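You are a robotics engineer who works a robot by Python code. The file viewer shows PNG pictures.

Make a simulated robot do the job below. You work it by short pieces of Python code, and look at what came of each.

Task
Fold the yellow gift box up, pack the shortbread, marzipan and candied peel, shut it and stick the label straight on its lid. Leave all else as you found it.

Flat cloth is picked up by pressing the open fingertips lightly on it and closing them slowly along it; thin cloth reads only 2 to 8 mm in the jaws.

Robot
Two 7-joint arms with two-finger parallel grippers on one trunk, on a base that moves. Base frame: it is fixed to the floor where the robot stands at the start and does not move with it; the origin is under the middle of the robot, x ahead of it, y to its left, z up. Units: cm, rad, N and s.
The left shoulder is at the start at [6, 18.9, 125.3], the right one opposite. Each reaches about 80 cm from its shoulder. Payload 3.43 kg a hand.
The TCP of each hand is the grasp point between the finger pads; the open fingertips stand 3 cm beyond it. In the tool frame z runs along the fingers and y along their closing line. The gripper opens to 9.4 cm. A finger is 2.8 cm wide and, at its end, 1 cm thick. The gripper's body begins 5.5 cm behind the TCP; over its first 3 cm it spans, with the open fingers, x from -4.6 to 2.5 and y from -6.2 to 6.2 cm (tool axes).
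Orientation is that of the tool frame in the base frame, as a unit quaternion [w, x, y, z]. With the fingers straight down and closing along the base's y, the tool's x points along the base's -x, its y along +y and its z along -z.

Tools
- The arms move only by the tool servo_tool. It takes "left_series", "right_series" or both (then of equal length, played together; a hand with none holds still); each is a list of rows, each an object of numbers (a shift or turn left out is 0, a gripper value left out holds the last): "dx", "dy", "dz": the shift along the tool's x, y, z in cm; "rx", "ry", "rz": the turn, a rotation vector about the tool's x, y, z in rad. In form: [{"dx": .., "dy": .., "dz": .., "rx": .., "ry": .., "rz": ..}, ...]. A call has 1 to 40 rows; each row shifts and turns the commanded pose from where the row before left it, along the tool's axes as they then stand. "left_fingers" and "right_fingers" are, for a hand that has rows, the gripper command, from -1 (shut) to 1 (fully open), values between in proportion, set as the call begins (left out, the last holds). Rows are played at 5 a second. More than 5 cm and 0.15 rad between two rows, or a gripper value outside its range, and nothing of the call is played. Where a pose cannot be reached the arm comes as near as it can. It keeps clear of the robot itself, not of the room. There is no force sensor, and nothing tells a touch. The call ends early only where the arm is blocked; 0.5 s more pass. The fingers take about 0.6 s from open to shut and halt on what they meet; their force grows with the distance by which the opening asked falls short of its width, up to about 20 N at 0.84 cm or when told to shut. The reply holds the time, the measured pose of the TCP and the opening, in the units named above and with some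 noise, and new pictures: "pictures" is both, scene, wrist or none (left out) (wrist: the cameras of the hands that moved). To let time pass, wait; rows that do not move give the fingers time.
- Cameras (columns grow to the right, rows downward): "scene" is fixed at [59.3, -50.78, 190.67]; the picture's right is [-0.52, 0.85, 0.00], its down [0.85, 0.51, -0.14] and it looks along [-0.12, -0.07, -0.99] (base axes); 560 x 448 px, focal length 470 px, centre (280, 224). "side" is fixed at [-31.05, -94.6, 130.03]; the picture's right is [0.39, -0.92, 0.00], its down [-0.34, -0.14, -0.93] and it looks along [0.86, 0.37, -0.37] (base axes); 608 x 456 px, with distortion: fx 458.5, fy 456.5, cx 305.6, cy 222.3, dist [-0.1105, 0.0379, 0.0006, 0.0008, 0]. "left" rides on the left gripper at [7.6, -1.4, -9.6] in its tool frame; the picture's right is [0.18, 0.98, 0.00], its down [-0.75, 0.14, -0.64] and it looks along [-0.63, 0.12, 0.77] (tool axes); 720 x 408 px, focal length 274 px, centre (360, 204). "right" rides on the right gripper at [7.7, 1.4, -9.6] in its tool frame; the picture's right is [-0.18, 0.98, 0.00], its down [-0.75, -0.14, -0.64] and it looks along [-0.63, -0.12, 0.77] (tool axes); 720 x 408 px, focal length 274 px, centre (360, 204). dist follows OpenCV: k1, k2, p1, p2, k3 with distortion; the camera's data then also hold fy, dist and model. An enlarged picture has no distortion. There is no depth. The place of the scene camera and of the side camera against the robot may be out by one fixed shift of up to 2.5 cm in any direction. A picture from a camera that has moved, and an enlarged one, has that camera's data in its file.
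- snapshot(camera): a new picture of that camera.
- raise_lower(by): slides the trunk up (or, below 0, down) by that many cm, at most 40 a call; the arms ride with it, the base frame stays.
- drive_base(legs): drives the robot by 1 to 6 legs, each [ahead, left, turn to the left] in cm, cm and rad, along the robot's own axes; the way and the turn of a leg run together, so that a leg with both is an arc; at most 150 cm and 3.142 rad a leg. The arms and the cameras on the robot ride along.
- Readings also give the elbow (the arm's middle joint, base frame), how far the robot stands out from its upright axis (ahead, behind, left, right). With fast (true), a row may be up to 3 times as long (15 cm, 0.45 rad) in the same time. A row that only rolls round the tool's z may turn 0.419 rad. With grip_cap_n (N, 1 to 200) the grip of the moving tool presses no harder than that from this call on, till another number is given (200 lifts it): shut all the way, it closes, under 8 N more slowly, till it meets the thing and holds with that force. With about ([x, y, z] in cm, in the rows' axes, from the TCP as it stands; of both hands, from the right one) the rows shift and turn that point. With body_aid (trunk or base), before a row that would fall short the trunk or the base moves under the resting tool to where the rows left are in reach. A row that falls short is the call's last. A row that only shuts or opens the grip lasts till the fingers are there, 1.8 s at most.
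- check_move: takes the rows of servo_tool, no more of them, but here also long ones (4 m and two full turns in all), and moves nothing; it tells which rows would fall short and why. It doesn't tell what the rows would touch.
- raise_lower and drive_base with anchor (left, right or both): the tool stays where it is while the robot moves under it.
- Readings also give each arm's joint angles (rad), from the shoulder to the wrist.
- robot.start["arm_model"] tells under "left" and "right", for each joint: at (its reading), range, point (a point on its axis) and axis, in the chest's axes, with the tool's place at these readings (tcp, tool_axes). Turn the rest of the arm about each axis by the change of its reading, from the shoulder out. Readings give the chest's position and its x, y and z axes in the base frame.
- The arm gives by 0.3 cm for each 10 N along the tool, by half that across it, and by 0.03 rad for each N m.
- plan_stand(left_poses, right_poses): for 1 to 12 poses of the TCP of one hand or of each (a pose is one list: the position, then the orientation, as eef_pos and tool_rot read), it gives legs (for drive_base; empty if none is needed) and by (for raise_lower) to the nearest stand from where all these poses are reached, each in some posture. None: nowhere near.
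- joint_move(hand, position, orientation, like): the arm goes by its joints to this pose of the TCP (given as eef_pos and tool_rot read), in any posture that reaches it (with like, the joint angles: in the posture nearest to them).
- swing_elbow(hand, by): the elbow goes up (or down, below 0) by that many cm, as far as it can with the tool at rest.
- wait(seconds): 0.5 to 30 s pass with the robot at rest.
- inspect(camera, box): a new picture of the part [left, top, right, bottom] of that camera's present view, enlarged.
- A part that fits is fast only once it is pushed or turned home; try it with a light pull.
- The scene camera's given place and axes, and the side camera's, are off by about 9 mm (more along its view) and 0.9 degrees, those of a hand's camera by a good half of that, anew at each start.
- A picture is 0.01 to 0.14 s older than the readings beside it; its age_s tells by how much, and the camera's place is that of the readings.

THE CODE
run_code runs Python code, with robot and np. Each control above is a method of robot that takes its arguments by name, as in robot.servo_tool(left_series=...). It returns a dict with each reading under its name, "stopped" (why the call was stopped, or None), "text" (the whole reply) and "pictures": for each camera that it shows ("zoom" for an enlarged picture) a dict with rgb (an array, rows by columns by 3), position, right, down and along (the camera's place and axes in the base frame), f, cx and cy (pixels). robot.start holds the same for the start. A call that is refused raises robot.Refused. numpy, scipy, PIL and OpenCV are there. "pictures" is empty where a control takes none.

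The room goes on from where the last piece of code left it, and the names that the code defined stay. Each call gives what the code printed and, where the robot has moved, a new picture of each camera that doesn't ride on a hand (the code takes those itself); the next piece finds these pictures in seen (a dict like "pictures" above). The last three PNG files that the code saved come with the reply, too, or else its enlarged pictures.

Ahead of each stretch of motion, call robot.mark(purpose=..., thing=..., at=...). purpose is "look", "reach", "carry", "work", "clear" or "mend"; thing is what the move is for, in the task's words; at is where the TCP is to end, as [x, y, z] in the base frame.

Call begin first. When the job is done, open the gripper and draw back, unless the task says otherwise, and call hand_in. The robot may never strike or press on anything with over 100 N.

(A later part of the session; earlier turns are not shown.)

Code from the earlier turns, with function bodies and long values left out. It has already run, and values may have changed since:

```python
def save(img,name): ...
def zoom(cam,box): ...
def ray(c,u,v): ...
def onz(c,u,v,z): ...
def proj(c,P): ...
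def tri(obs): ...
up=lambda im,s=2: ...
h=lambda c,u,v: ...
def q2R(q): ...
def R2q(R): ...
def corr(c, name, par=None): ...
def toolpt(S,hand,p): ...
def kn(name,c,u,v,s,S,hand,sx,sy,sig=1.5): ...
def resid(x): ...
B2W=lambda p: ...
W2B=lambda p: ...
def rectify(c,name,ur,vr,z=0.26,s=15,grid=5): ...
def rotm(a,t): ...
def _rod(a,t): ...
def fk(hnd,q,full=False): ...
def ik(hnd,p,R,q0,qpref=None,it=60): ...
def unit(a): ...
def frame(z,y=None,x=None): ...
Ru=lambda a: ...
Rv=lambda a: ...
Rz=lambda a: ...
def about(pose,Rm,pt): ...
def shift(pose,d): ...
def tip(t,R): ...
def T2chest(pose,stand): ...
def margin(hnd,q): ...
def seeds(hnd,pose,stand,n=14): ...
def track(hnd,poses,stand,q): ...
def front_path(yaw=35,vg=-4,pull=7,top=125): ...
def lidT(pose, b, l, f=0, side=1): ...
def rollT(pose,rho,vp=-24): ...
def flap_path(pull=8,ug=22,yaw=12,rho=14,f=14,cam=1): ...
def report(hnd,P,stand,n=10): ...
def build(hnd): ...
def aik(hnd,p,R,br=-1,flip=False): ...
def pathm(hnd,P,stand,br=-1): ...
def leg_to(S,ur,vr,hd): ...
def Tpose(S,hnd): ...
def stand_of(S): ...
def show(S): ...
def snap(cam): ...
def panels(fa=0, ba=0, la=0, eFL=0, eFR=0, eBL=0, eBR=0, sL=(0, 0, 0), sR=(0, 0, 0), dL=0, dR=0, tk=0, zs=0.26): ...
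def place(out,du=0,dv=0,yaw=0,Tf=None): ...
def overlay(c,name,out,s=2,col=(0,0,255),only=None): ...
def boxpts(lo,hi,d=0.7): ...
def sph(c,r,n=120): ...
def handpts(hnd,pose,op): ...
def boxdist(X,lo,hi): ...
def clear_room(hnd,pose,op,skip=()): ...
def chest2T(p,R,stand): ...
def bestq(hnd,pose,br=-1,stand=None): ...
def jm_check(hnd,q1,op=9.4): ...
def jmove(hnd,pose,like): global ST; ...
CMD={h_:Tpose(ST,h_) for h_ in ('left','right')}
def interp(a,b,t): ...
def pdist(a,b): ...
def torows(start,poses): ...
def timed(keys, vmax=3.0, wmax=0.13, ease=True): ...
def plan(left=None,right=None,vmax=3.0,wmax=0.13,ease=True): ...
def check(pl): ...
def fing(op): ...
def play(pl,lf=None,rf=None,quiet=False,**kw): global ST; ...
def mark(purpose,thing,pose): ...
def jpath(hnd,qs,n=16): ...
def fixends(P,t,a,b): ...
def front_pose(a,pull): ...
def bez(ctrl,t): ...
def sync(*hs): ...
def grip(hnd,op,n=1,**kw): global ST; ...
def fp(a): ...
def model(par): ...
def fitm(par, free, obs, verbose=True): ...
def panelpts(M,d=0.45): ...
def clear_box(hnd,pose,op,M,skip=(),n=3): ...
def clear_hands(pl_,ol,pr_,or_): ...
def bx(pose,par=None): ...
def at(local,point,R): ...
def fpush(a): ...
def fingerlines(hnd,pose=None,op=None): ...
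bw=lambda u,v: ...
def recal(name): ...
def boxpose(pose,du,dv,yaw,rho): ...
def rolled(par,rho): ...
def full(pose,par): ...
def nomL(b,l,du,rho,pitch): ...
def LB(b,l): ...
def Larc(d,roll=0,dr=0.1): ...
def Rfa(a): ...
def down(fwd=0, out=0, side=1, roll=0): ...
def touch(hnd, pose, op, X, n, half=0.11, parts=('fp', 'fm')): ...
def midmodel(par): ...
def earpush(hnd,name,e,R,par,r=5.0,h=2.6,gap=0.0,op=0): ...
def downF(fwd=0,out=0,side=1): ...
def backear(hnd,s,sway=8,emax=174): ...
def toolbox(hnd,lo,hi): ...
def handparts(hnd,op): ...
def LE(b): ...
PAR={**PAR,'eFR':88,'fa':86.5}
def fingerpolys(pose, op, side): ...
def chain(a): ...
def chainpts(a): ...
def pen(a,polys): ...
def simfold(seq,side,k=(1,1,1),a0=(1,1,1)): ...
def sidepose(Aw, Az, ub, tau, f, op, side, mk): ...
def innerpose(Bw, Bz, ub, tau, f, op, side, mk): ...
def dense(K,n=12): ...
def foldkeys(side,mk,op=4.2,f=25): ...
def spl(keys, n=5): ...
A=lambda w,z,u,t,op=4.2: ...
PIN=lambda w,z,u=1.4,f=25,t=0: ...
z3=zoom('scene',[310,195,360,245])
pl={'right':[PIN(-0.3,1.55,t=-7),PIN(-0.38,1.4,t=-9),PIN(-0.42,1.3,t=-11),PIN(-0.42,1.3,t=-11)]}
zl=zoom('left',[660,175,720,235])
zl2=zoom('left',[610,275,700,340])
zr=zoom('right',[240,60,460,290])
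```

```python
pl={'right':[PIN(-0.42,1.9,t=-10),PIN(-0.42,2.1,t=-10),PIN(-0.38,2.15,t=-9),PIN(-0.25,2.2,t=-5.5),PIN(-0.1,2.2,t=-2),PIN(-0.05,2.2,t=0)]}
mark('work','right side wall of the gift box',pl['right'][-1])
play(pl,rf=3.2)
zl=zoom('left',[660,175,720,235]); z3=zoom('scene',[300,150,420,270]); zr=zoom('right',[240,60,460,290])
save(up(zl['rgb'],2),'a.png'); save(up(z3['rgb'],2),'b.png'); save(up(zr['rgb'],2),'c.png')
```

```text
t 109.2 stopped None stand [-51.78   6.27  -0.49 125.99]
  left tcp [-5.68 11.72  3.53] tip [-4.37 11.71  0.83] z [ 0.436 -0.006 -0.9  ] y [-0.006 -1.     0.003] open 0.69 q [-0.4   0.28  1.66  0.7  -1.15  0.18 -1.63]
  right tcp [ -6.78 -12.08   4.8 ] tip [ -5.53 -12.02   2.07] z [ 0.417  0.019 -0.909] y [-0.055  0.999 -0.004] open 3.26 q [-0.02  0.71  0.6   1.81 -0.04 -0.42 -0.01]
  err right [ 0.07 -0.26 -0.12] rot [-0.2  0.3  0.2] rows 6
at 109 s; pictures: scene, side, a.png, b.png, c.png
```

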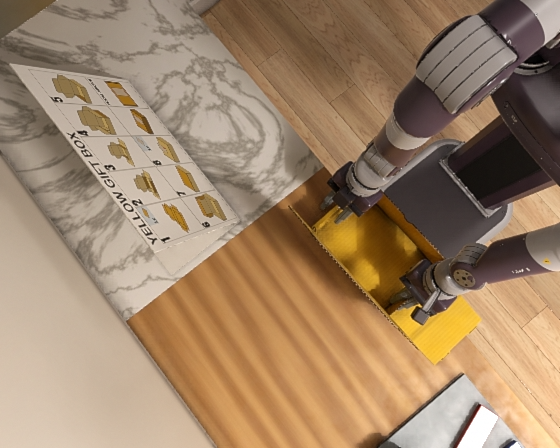

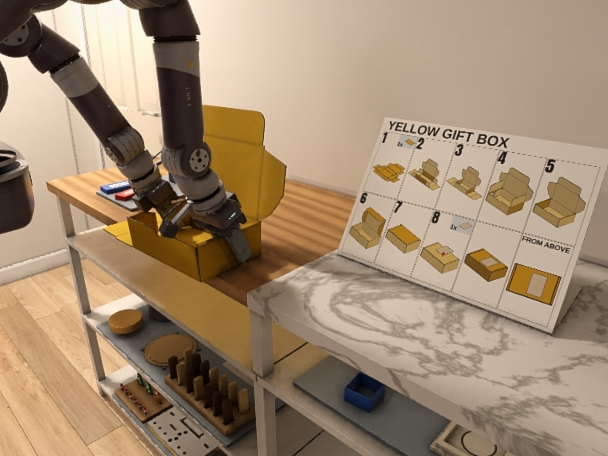

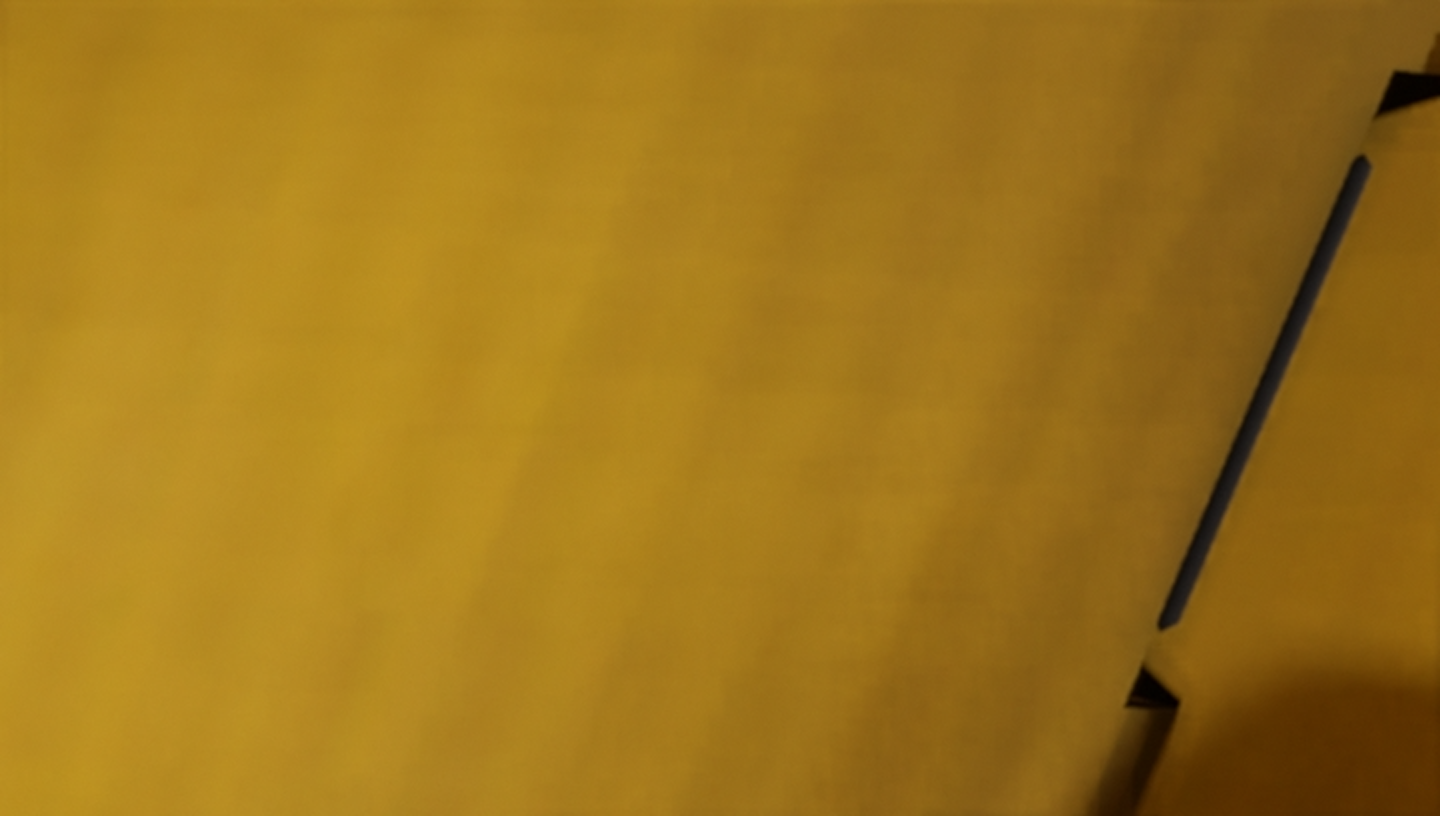

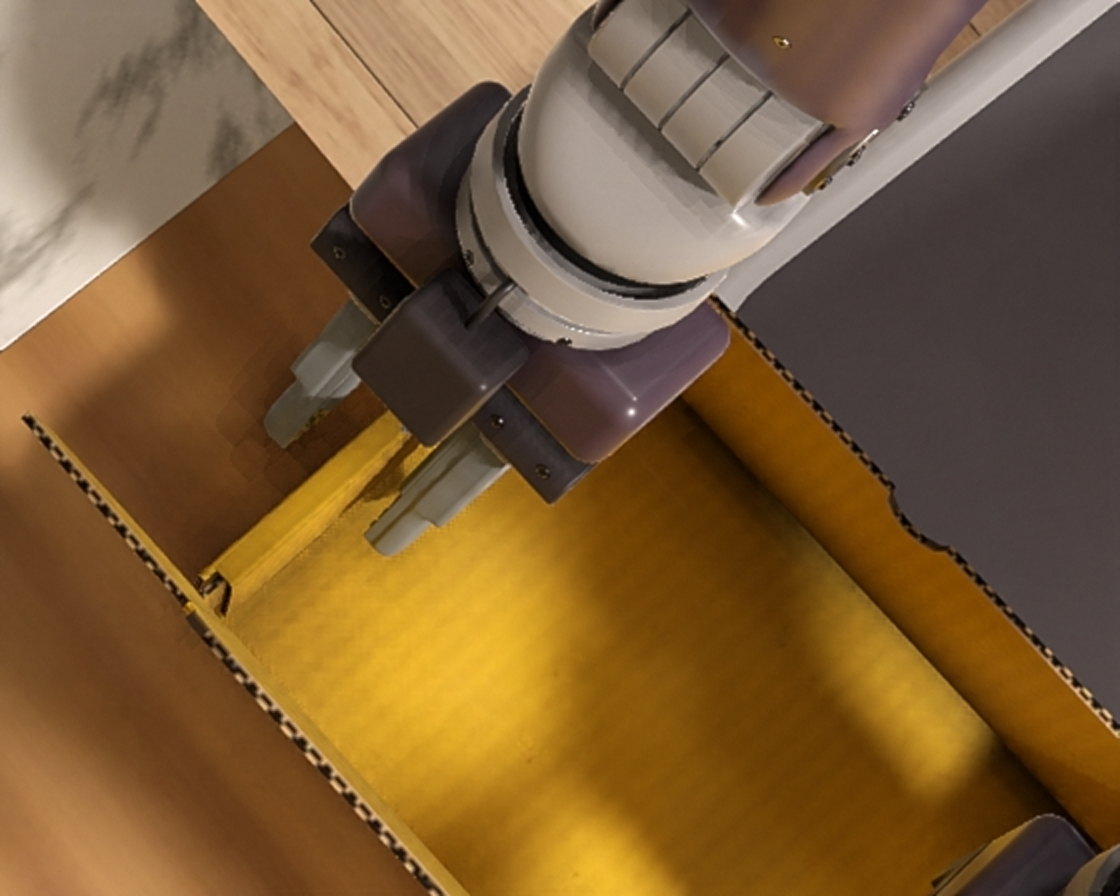

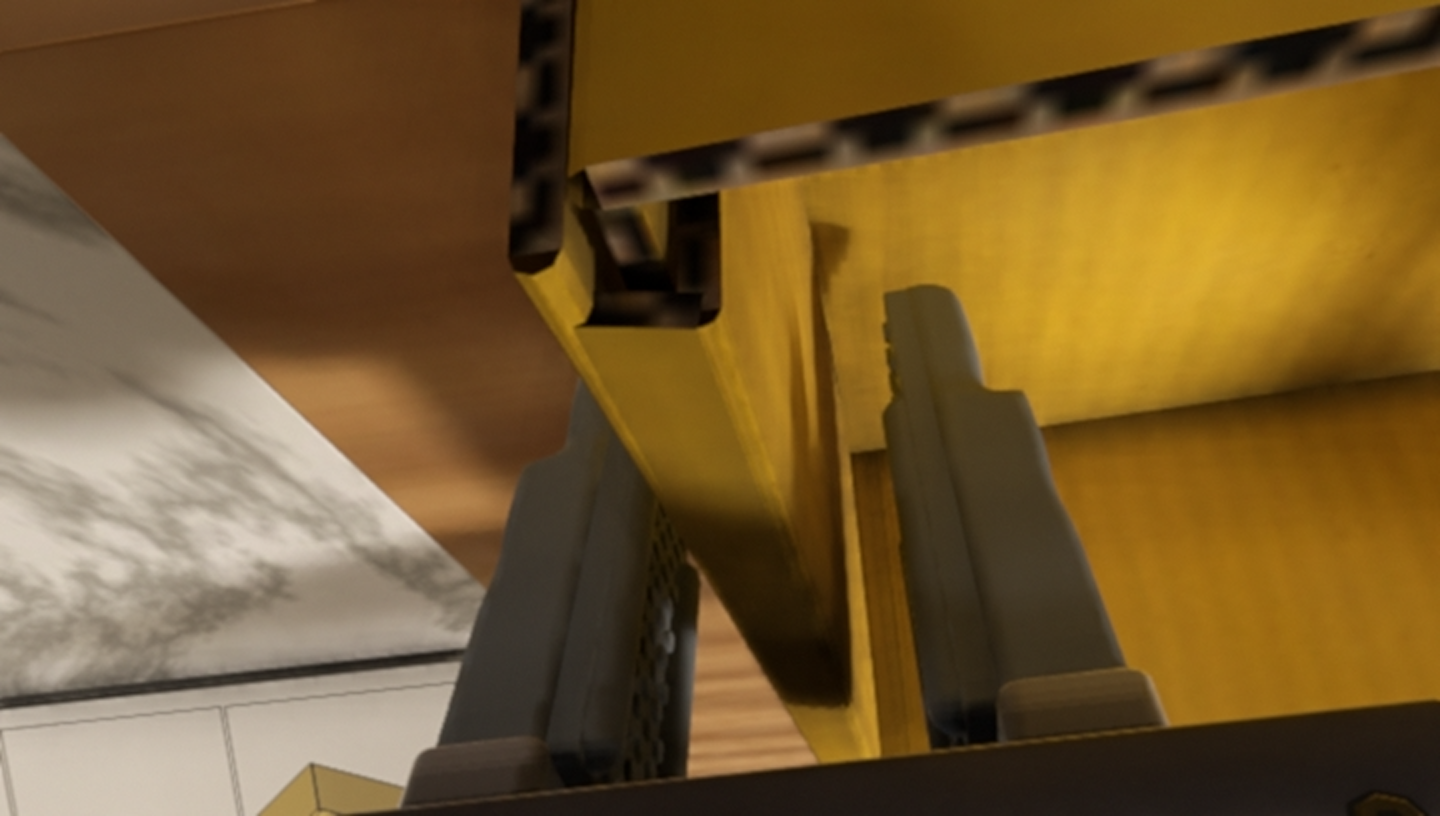

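```python
zs=zoom('scene',[240,120,510,390]); zd=zoom('side',[100,90,330,320]); zl2=zoom('left',[610,275,700,340])
PAR.update(sR1=90,sR2=80,sR3=98,dv=-0.35)
M=model(PAR)
save(overlay(zs,'scene',M),'a.png'); save(overlay(zd,'side',M),'b.png'); save(up(zl2['rgb'],2),'c.png')
```

```text
at 109 s; pictures: a.png, b.png, c.png
```

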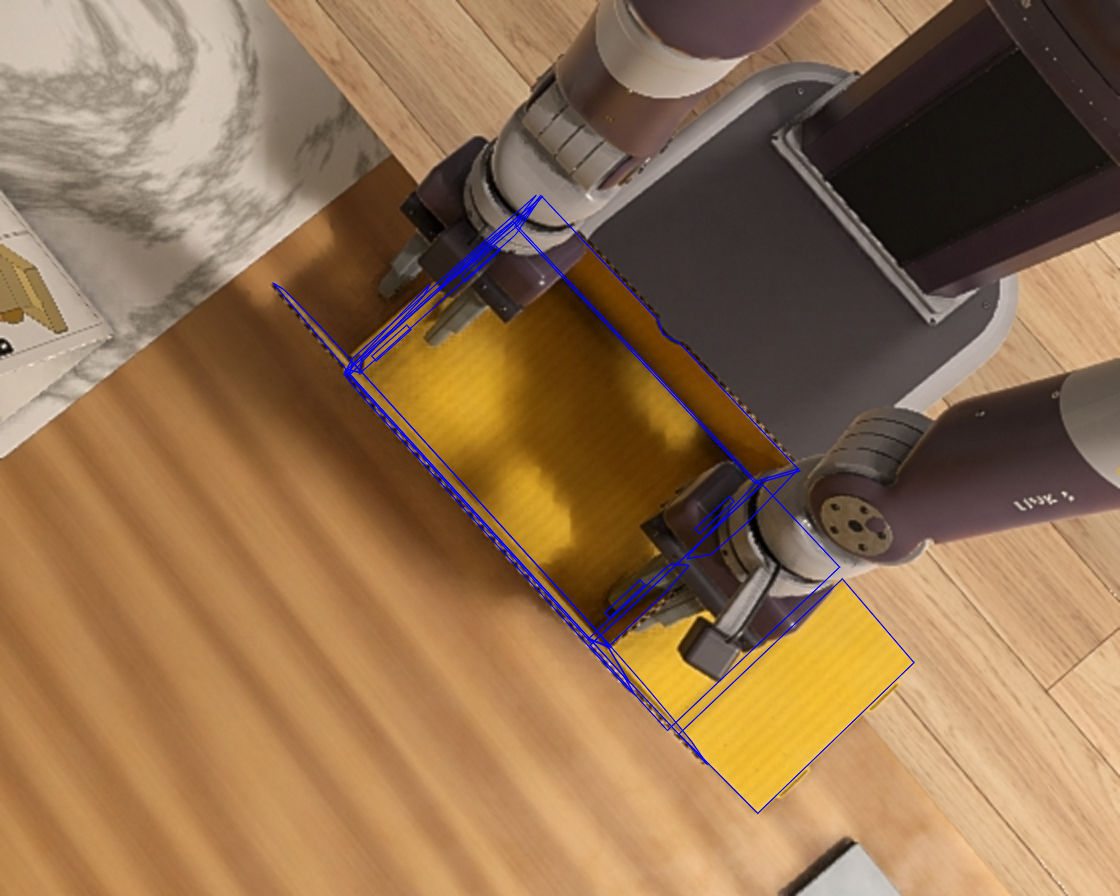

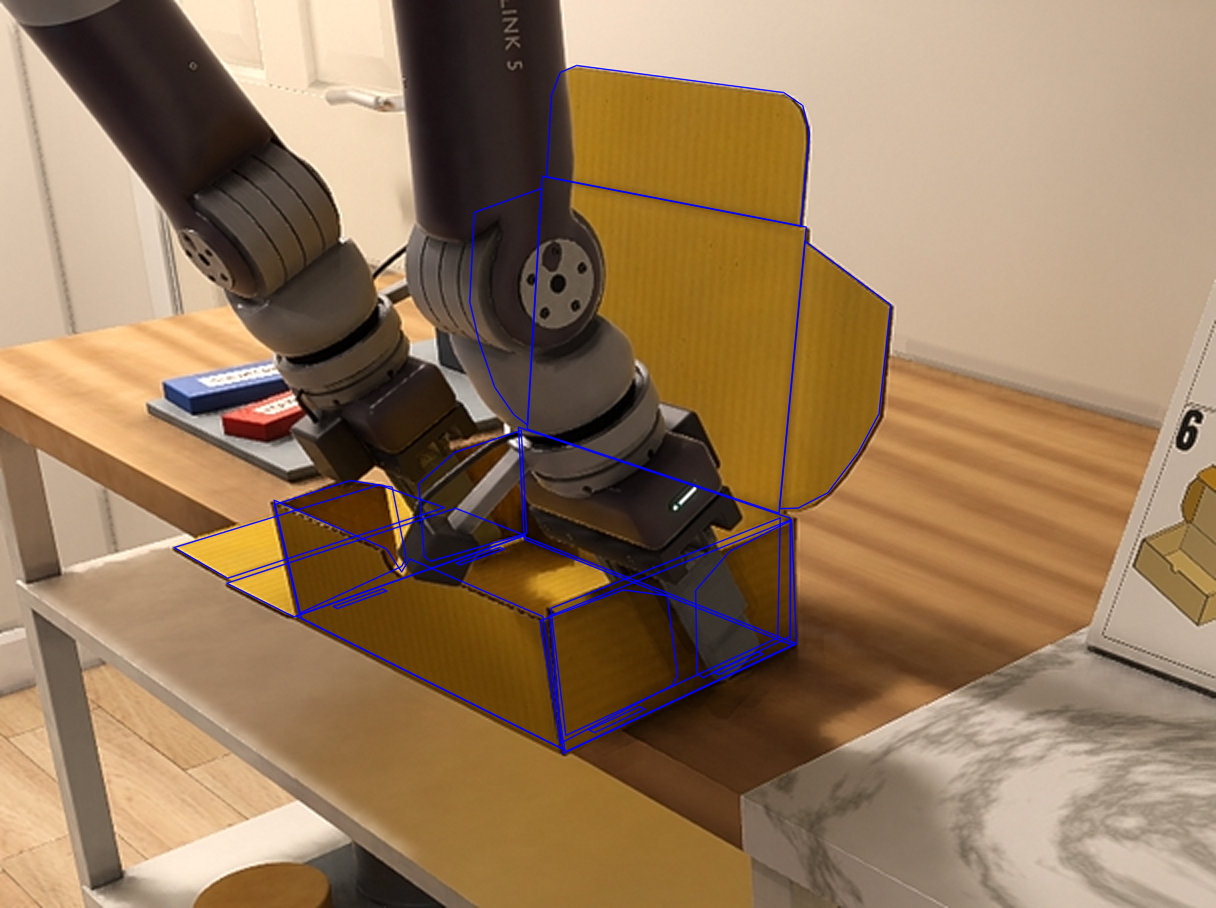

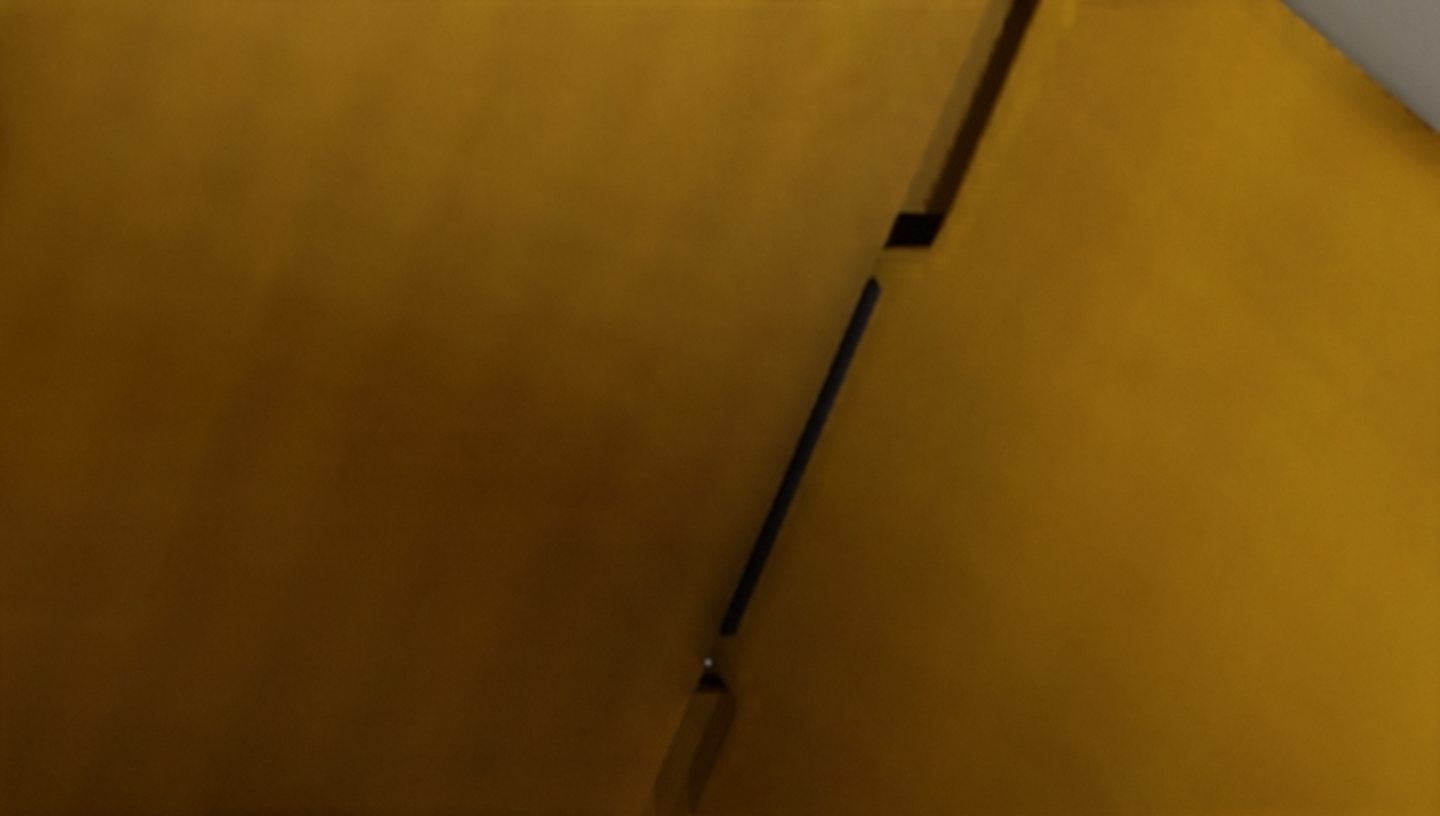

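```python
sync('right')
pl={'right':[PIN(0.25,2.1),PIN(0.32,2.1),PIN(0.32,2.1),PIN(0.32,1.95),PIN(0.32,1.8)]}
mark('reach','right side wall of the gift box',pl['right'][-1])
play(pl,rf=0)
KL0=foldkeys(1,downF); KL=[bx(p) for p in KL0]
L42=bx((np.zeros(3),downF(25,42,1)))[1]
tb=lambda t,R:bx(tip(t,R))
apprL=[CMD['left'],tb([3.5,11.75,2.2],downF(25,0,1)),tb([1.2,12.2,6.8],downF(25,6,1)),tb([-0.8,15.5,8.6],downF(25,20,1)),tb([-3.2,23,7.4],downF(25,36,1)),tb([-5.0,29.0,3.6],downF(25,42,1)),tb([-5.6,31.0,-1.2],downF(25,42,1)),tb([-5.5,29.6,-4.5],downF(25,42,1)),tb([-5.5,26.9,-5.0],downF(25,42,1))]
SL=spl(apprL+KL[1:5],4)
M0=midmodel({**PAR,'eBL':88})
for i,P in enumerate(SL[:33]): print(i,(P[0]+3*P[1][:,2]).round(1),clear_room('left',P,4.2),clear_box('left',P,4.2,M0,n=2))
for br in (1,-1): print(br,[(round(float(bestq('left',P,br)[1]),2),bestq('left',P,br)[0][4:].round(1).tolist()) for P in apprL[::2]+KL[::2]+[KL[-1]]])
pl2=plan(left=SL+spl(KL[4:],4),vmax=2.0); check(pl2)
```

```text
t 110.4 stopped None stand [-51.8    6.15  -0.5  125.9 ]
  left tcp [-5.67 11.71  3.53] tip [-4.37 11.7   0.83] z [ 0.436 -0.006 -0.9  ] y [-0.006 -1.     0.003] open 0.66 q [-0.4   0.28  1.66  0.7  -1.15  0.18 -1.63]
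  right tcp [ -6.84 -11.81   4.91] tip [ -5.57 -11.77   2.19] z [ 0.425  0.014 -0.905] y [-0.049  0.999 -0.007] open 1.34 q [-0.03  0.71  0.61  1.81 -0.02 -0.43 -0.01]
  err right [ 0.02 -0.    0.39] rot [-0.4 -0.2 -0.1] rows 5
0 [-4.3 11.5  0.9] (0.28, 'fp', 'table') [(0.1, 'cube', 'eFL'), (0.2, 'fm', 'outL')]
1 [-4.4 11.5  1.3] (0.68, 'fp', 'table') [(0.4, 'cube', 'eFL'), (0.6, 'fm', 'outL')]
2 [-4.5 11.6  1.7] (1.12, 'fm', 'table') [(0.9, 'cube', 'eFL'), (1.0, 'fm', 'outL')]
3 [-4.7 11.6  2.2] (1.61, 'fm', 'table') [(1.4, 'cube', 'eFL'), (1.5, 'fm', 'outL')]
4 [-5.1 11.5  3.3] (2.63, 'fm', 'table') [(1.9, 'fp', 'eBL'), (2.1, 'fm', 'eBL')]
5 [-5.7 11.5  4.5] (3.78, 'fm', 'table') [(1.9, 'fp', 'eBL'), (2.1, 'fm', 'eBL')]
6 [-6.4 11.6  5.7] (4.91, 'fm', 'table') [(1.8, 'fp', 'eBL'), (2.2, 'fm', 'eBL')]
7 [-7.  11.9  6.8] (5.89, 'fm', 'table') [(1.8, 'fp', 'eBL'), (2.1, 'fp', 'eFL')]
8 [-7.6 12.4  7.6] (6.47, 'fm', 'table') [(1.9, 'fp', 'eFL'), (2.2, 'fp', 'eBL')]
9 [-8.2 13.1  8.1] (6.83, 'fm', 'table') [(1.9, 'fp', 'eFL'), (2.8, 'fp', 'eBL')]
10 [-8.7 14.   8.4] (7.0, 'fm', 'table') [(2.1, 'fp', 'eFL'), (3.5, 'fp', 'eBL')]
11 [-9.2 15.1  8.6] (7.01, 'fm', 'table') [(2.5, 'fp', 'eFL'), (4.2, 'fp', 'eBL')]
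12 [-9.9 16.8  8.6] (6.87, 'fm', 'table') [(3.5, 'fp', 'eFL'), (5.4, 'fp', 'eBL')]
13 [-10.6  18.6   8.4] (6.54, 'fm', 'table') [(5.0, 'fp', 'eFL'), (6.4, 'fm', 'inL')]
14 [-11.3  20.5   8. ] (6.1, 'fm', 'table') [(5.8, 'fm', 'inL'), (6.8, 'fp', 'eFL')]
15 [-12.   22.5   7.4] (5.58, 'fm', 'table') [(5.1, 'fm', 'inL'), (7.9, 'fm', 'outL')]
16 [-12.6  24.1   6.7] (5.03, 'fm', 'table') [(4.3, 'fm', 'inL'), (7.5, 'fp', 'inL')]
17 [-13.1  25.7   5.8] (4.29, 'fm', 'table') [(4.0, 'fm', 'inL'), (6.7, 'fp', 'inL')]
18 [-13.6  27.1   4.8] (3.38, 'fm', 'table') [(4.0, 'fm', 'inL'), (5.7, 'fp', 'inL')]
19 [-14.1  28.4   3.6] (2.49, 'fm', 'table') [(4.2, 'fm', 'inL'), (4.6, 'fp', 'inL')]
20 [-14.4  29.1   2.5] (2.07, 'fm', 'table') [(3.8, 'fp', 'inL'), (4.7, 'fm', 'inL')]
21 [-14.6  29.8   1.3] (2.11, 'fm', 'table') [(3.1, 'fp', 'inL'), (5.3, 'fm', 'inL')]
22 [-14.7  30.2   0. ] (2.24, 'fm', 'table') [(2.5, 'fp', 'inL'), (5.9, 'fm', 'inL')]
23 [-14.8  30.3  -1.2] (2.22, 'fp', 'table') [(2.0, 'fp', 'inL'), (6.6, 'fm', 'inL')]
24 [-14.8  30.3  -2.2] (2.12, 'fp', 'table') [(2.0, 'fp', 'inL'), (7.0, 'fm', 'inL')]
25 [-14.7  30.   -3.1] (2.07, 'fp', 'table') [(2.2, 'fp', 'inL'), (7.4, 'fm', 'inL')]
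26 [-14.7  29.6  -3.9] (2.01, 'fp', 'table') [(2.4, 'fp', 'inL'), (7.6, 'fm', 'inL')]
27 [-14.6  28.9  -4.5] (1.94, 'fp', 'table') [(2.0, 'fp', 'inL'), (6.8, 'body', 'inL')]
28 [-14.6  28.2  -4.9] (1.88, 'fp', 'table') [(1.6, 'fp', 'inL'), (6.0, 'body', 'inL')]
29 [-14.5  27.4  -5.1] (1.83, 'fp', 'table') [(1.2, 'fp', 'inL'), (5.4, 'body', 'inL')]
30 [-14.5  26.7  -5.2] (1.8, 'fp', 'table') [(0.7, 'fp', 'inL'), (4.9, 'body', 'inL')]
31 [-14.5  26.2  -5. ] (1.8, 'fp', 'table') [(0.2, 'fp', 'inL'), (4.7, 'body', 'inL')]
32 [-14.5  26.   -4.7] (1.81, 'fp', 'table') [(0.1, 'fp', 'inL'), (4.8, 'body', 'inL')]
1 [(0.54, [-2.3, 0.2, -0.5]), (0.36, [-2.4, 0.1, -0.4]), (0.27, [1.6, 0.7, 1.4]), (0.19, [1.6, 0.8, 1.0]), (0.17, [1.6, 0.8, 1.1]), (0.17, [1.6, 0.8, 1.1]), (0.17, [1.6, 0.8, 1.2]), (0.17, [1.6, 0.8, 1.3]), (0.21, [1.7, 0.8, 1.5]), (0.3, [1.9, 0.7, 1.5]), (0.13, [2.7, 0.1, 0.9]), (0.67, [-2.2, 0.3, -0.4])]
-1 [(0.43, [1.0, -0.2, 2.5]), (0.26, [1.1, -0.1, 2.5]), (0.77, [-1.3, -0.7, -2.0]), (0.86, [-1.7, -0.8, -2.0]), (0.82, [-1.5, -0.8, -2.1]), (0.82, [-1.5, -0.8, -2.2]), (0.82, [-1.5, -0.8, -2.1]), (0.79, [-1.4, -0.8, -2.1]), (0.8, [-1.2, -0.8, -2.0]), (0.81, [-1.0, -0.7, -1.9]), (0.48, [-0.2, -0.3, -2.5]), (0.48, [1.3, -0.2, 2.4])]
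check: every row is in reach
at 110 s; pictures: scene, side
```

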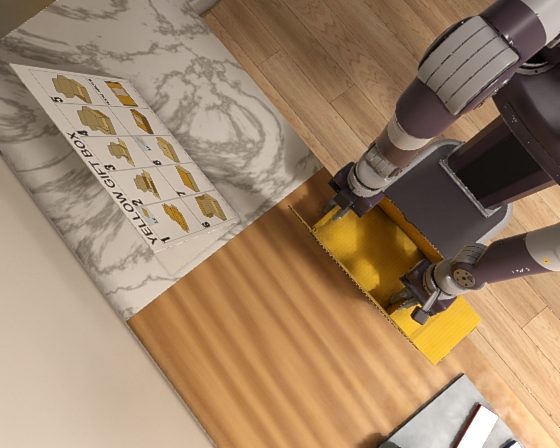

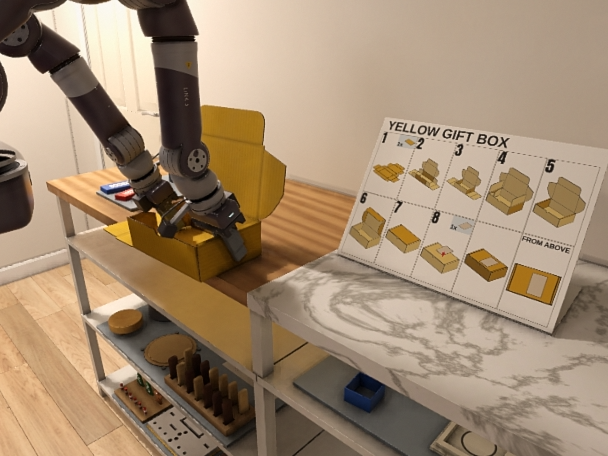

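```python
pl=plan(left=SL,vmax=[2.0]*4+[3.0]*20+[2.0]*8+[1.7]*16)
mark('work','left side wall of the gift box',SL[-1])
play(pl,lf=4.2)
zs=zoom('scene',[240,120,510,390]); zd=zoom('side',[100,90,330,320]); plf=snap('left')
M=model({**PAR,'sL1':33,'sL2':12,'sL3':10})
save(overlay(zs,'scene',M),'a.png'); save(overlay(zd,'side',M),'b.png'); save(overlay(plf,'left',M),'c.png')
```

```text
t 116.1 stopped None stand [-51.86   6.36  -0.49 125.33]
  left tcp [-14.79  23.89   6.2 ] tip [-13.72  22.05   4.09] z [ 0.357 -0.614 -0.704] y [ 0.042 -0.743  0.668] open 4.16 q [ 0.45  0.31  1.36  1.39 -1.57 -0.79 -1.8 ]
  right tcp [ -6.7  -11.65   4.98] tip [ -5.41 -11.59   2.27] z [ 0.43   0.02  -0.903] y [-0.052  0.999 -0.003] open 1.34 q [-0.02  0.69  0.61  1.82 -0.03 -0.43 -0.  ]
  err left [ 0.22  0.39 -0.13] rot [0.  0.3 0. ] rows 23
at 116 s; pictures: scene, side, a.png, b.png, c.png
```

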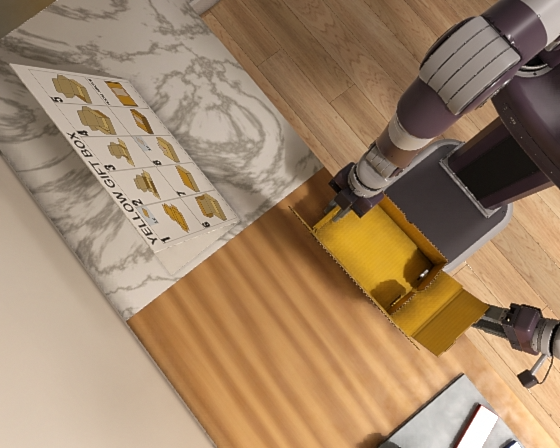

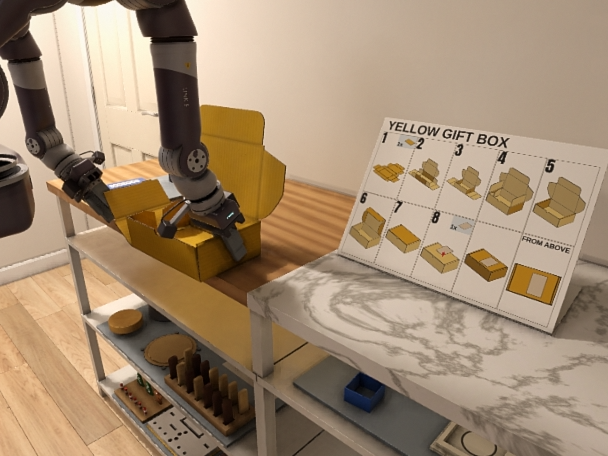

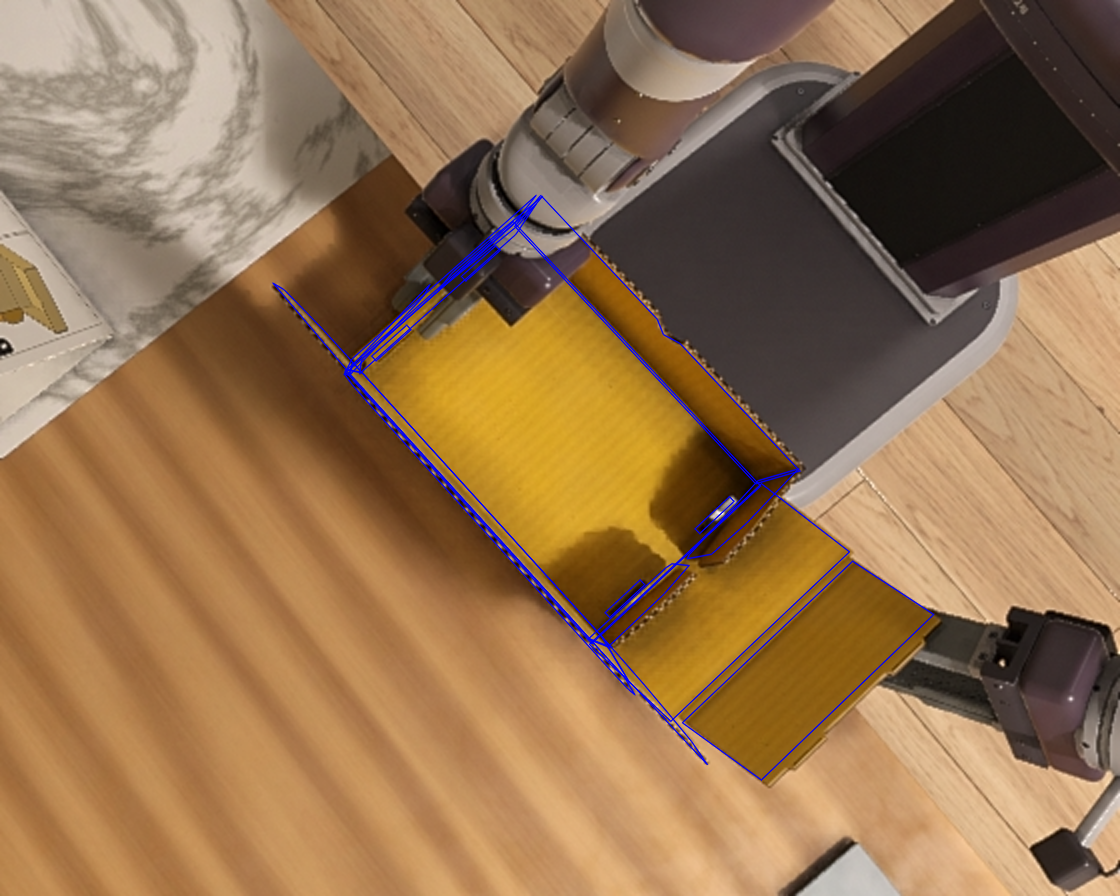

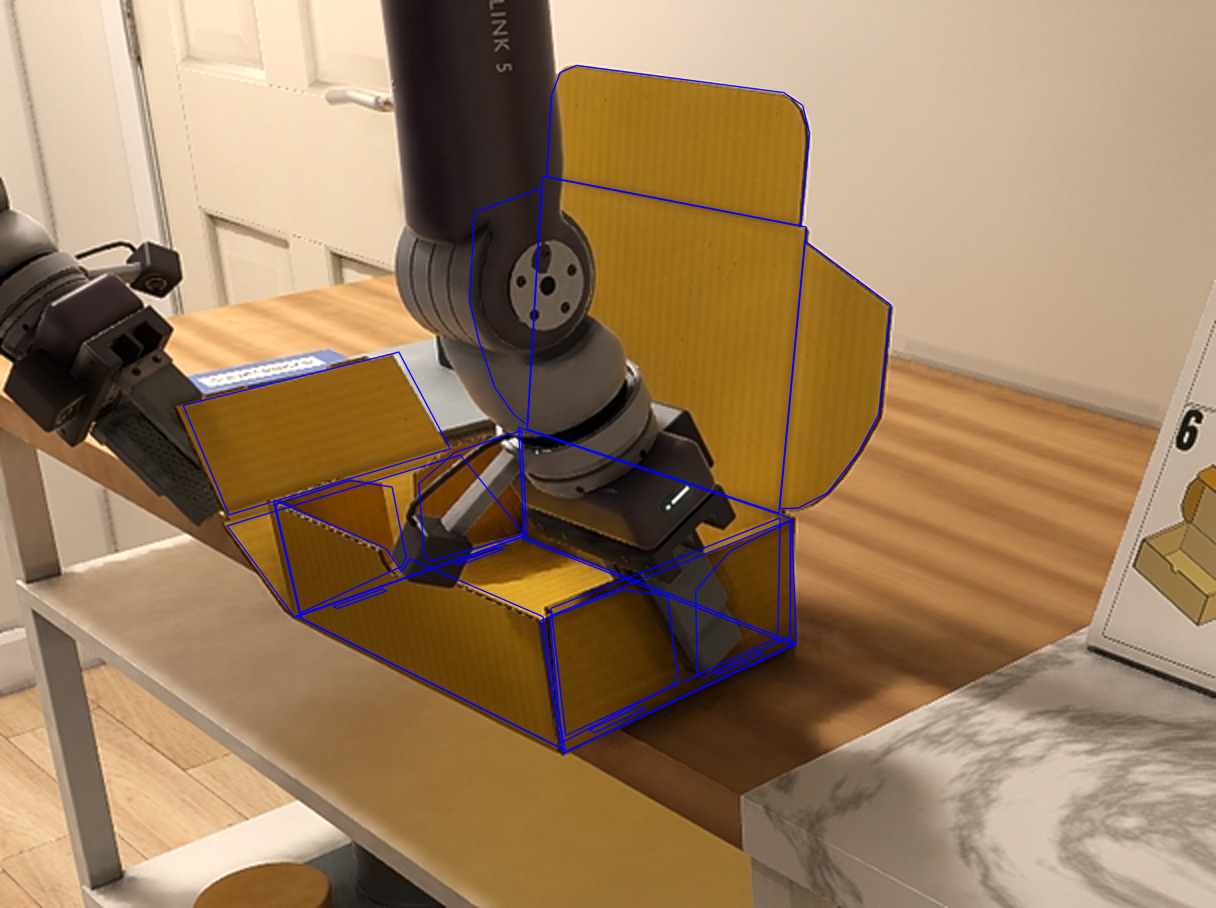

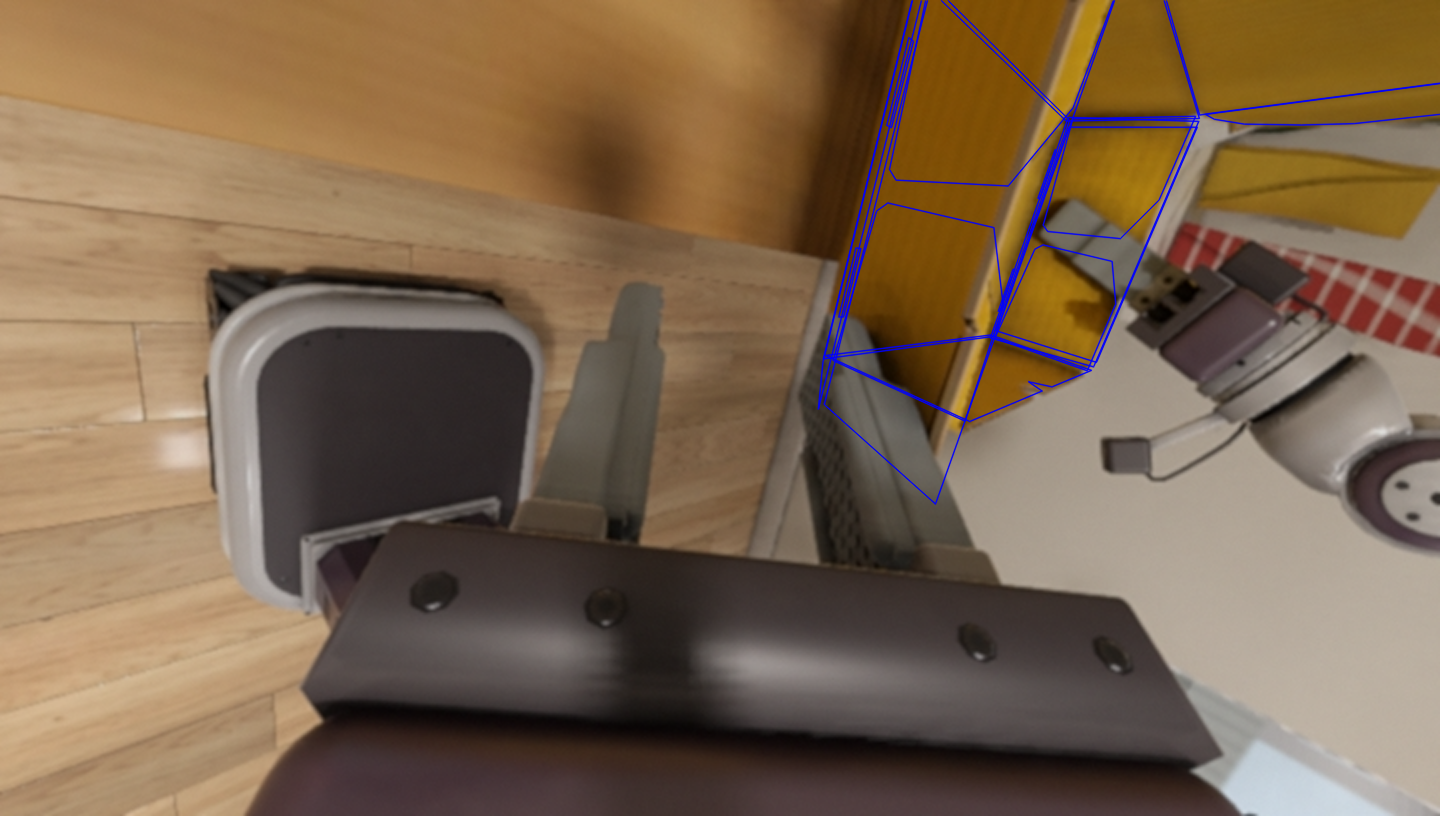

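```python
PAR.update(dv=-0.22,fa=84.8,eBL=87,eFL=86)
sync('left')
KL=[bx(p) for p in KL0]
AL=lambda w,z,u,t,op=4.2:bx(sidepose(w,z,u,t,25,op,1,downF))
keys=[CMD['left']]+KL[5:9]+[AL(-0.45,5.2,1.0,28),AL(-0.4,4.2,1.2,16),AL(-0.7,3.2,1.4,6)]
S=spl(keys,4)
pl=plan(left=S,vmax=[1.6]*16+[1.2]*12,wmax=0.075); check(pl)
Mi=midmodel({**PAR,'sL1':88,'sL2':75,'sL3':75})
print([clear_box('left',P,4.2,Mi,skip=(('f','inL'),('f','outL'),('f','eFL'),('f','eBL')),n=1) for P in keys[4:]], clear_hands(keys[-1],4.2,CMD['right'],1.3))
mark('work','left side wall of the gift box',S[-1])
play(pl)
z3=zoom('scene',[350,230,470,350]); zd=zoom('side',[100,150,230,270]); plf=snap('left')
M=model({**PAR,'sL1':87,'sL2':75,'sL3':72})
save(overlay(z3,'scene',M,only=['outL','inL','base','front','back']),'a.png'); save(overlay(zd,'side',M,only=['outL','inL','base','front']),'b.png'); save(up(plf['rgb'],2),'c.png')
```

```text
check: every row is in reach
[[(5.2, 'fm', 'base')], [(4.3, 'fm', 'base')], [(3.4, 'cube', 'inL')], [(2.1, 'cube', 'inL')]] (12.8, 'body', 'body')
t 121.5 stopped None stand [-51.61   6.25  -0.49 125.2 ]
  left tcp [-8.21 10.24  6.15] tip [-6.93 10.    3.45] z [ 0.427 -0.079 -0.901] y [ 0.047 -0.993  0.109] open 4.23 q [-0.43  0.32  1.17  1.38 -2.57  0.2  -0.08]
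  right tcp [ -6.7  -11.62   4.96] tip [ -5.41 -11.57   2.25] z [ 0.43   0.019 -0.903] y [-0.048  0.999 -0.002] open 1.34 q [-0.03  0.68  0.61  1.83 -0.03 -0.43 -0.  ]
  err left [-0.2  -0.23  0.02] rot [-0.2 -0.1 -0.2] rows 18
at 121 s; pictures: scene, side, a.png, b.png, c.png
```

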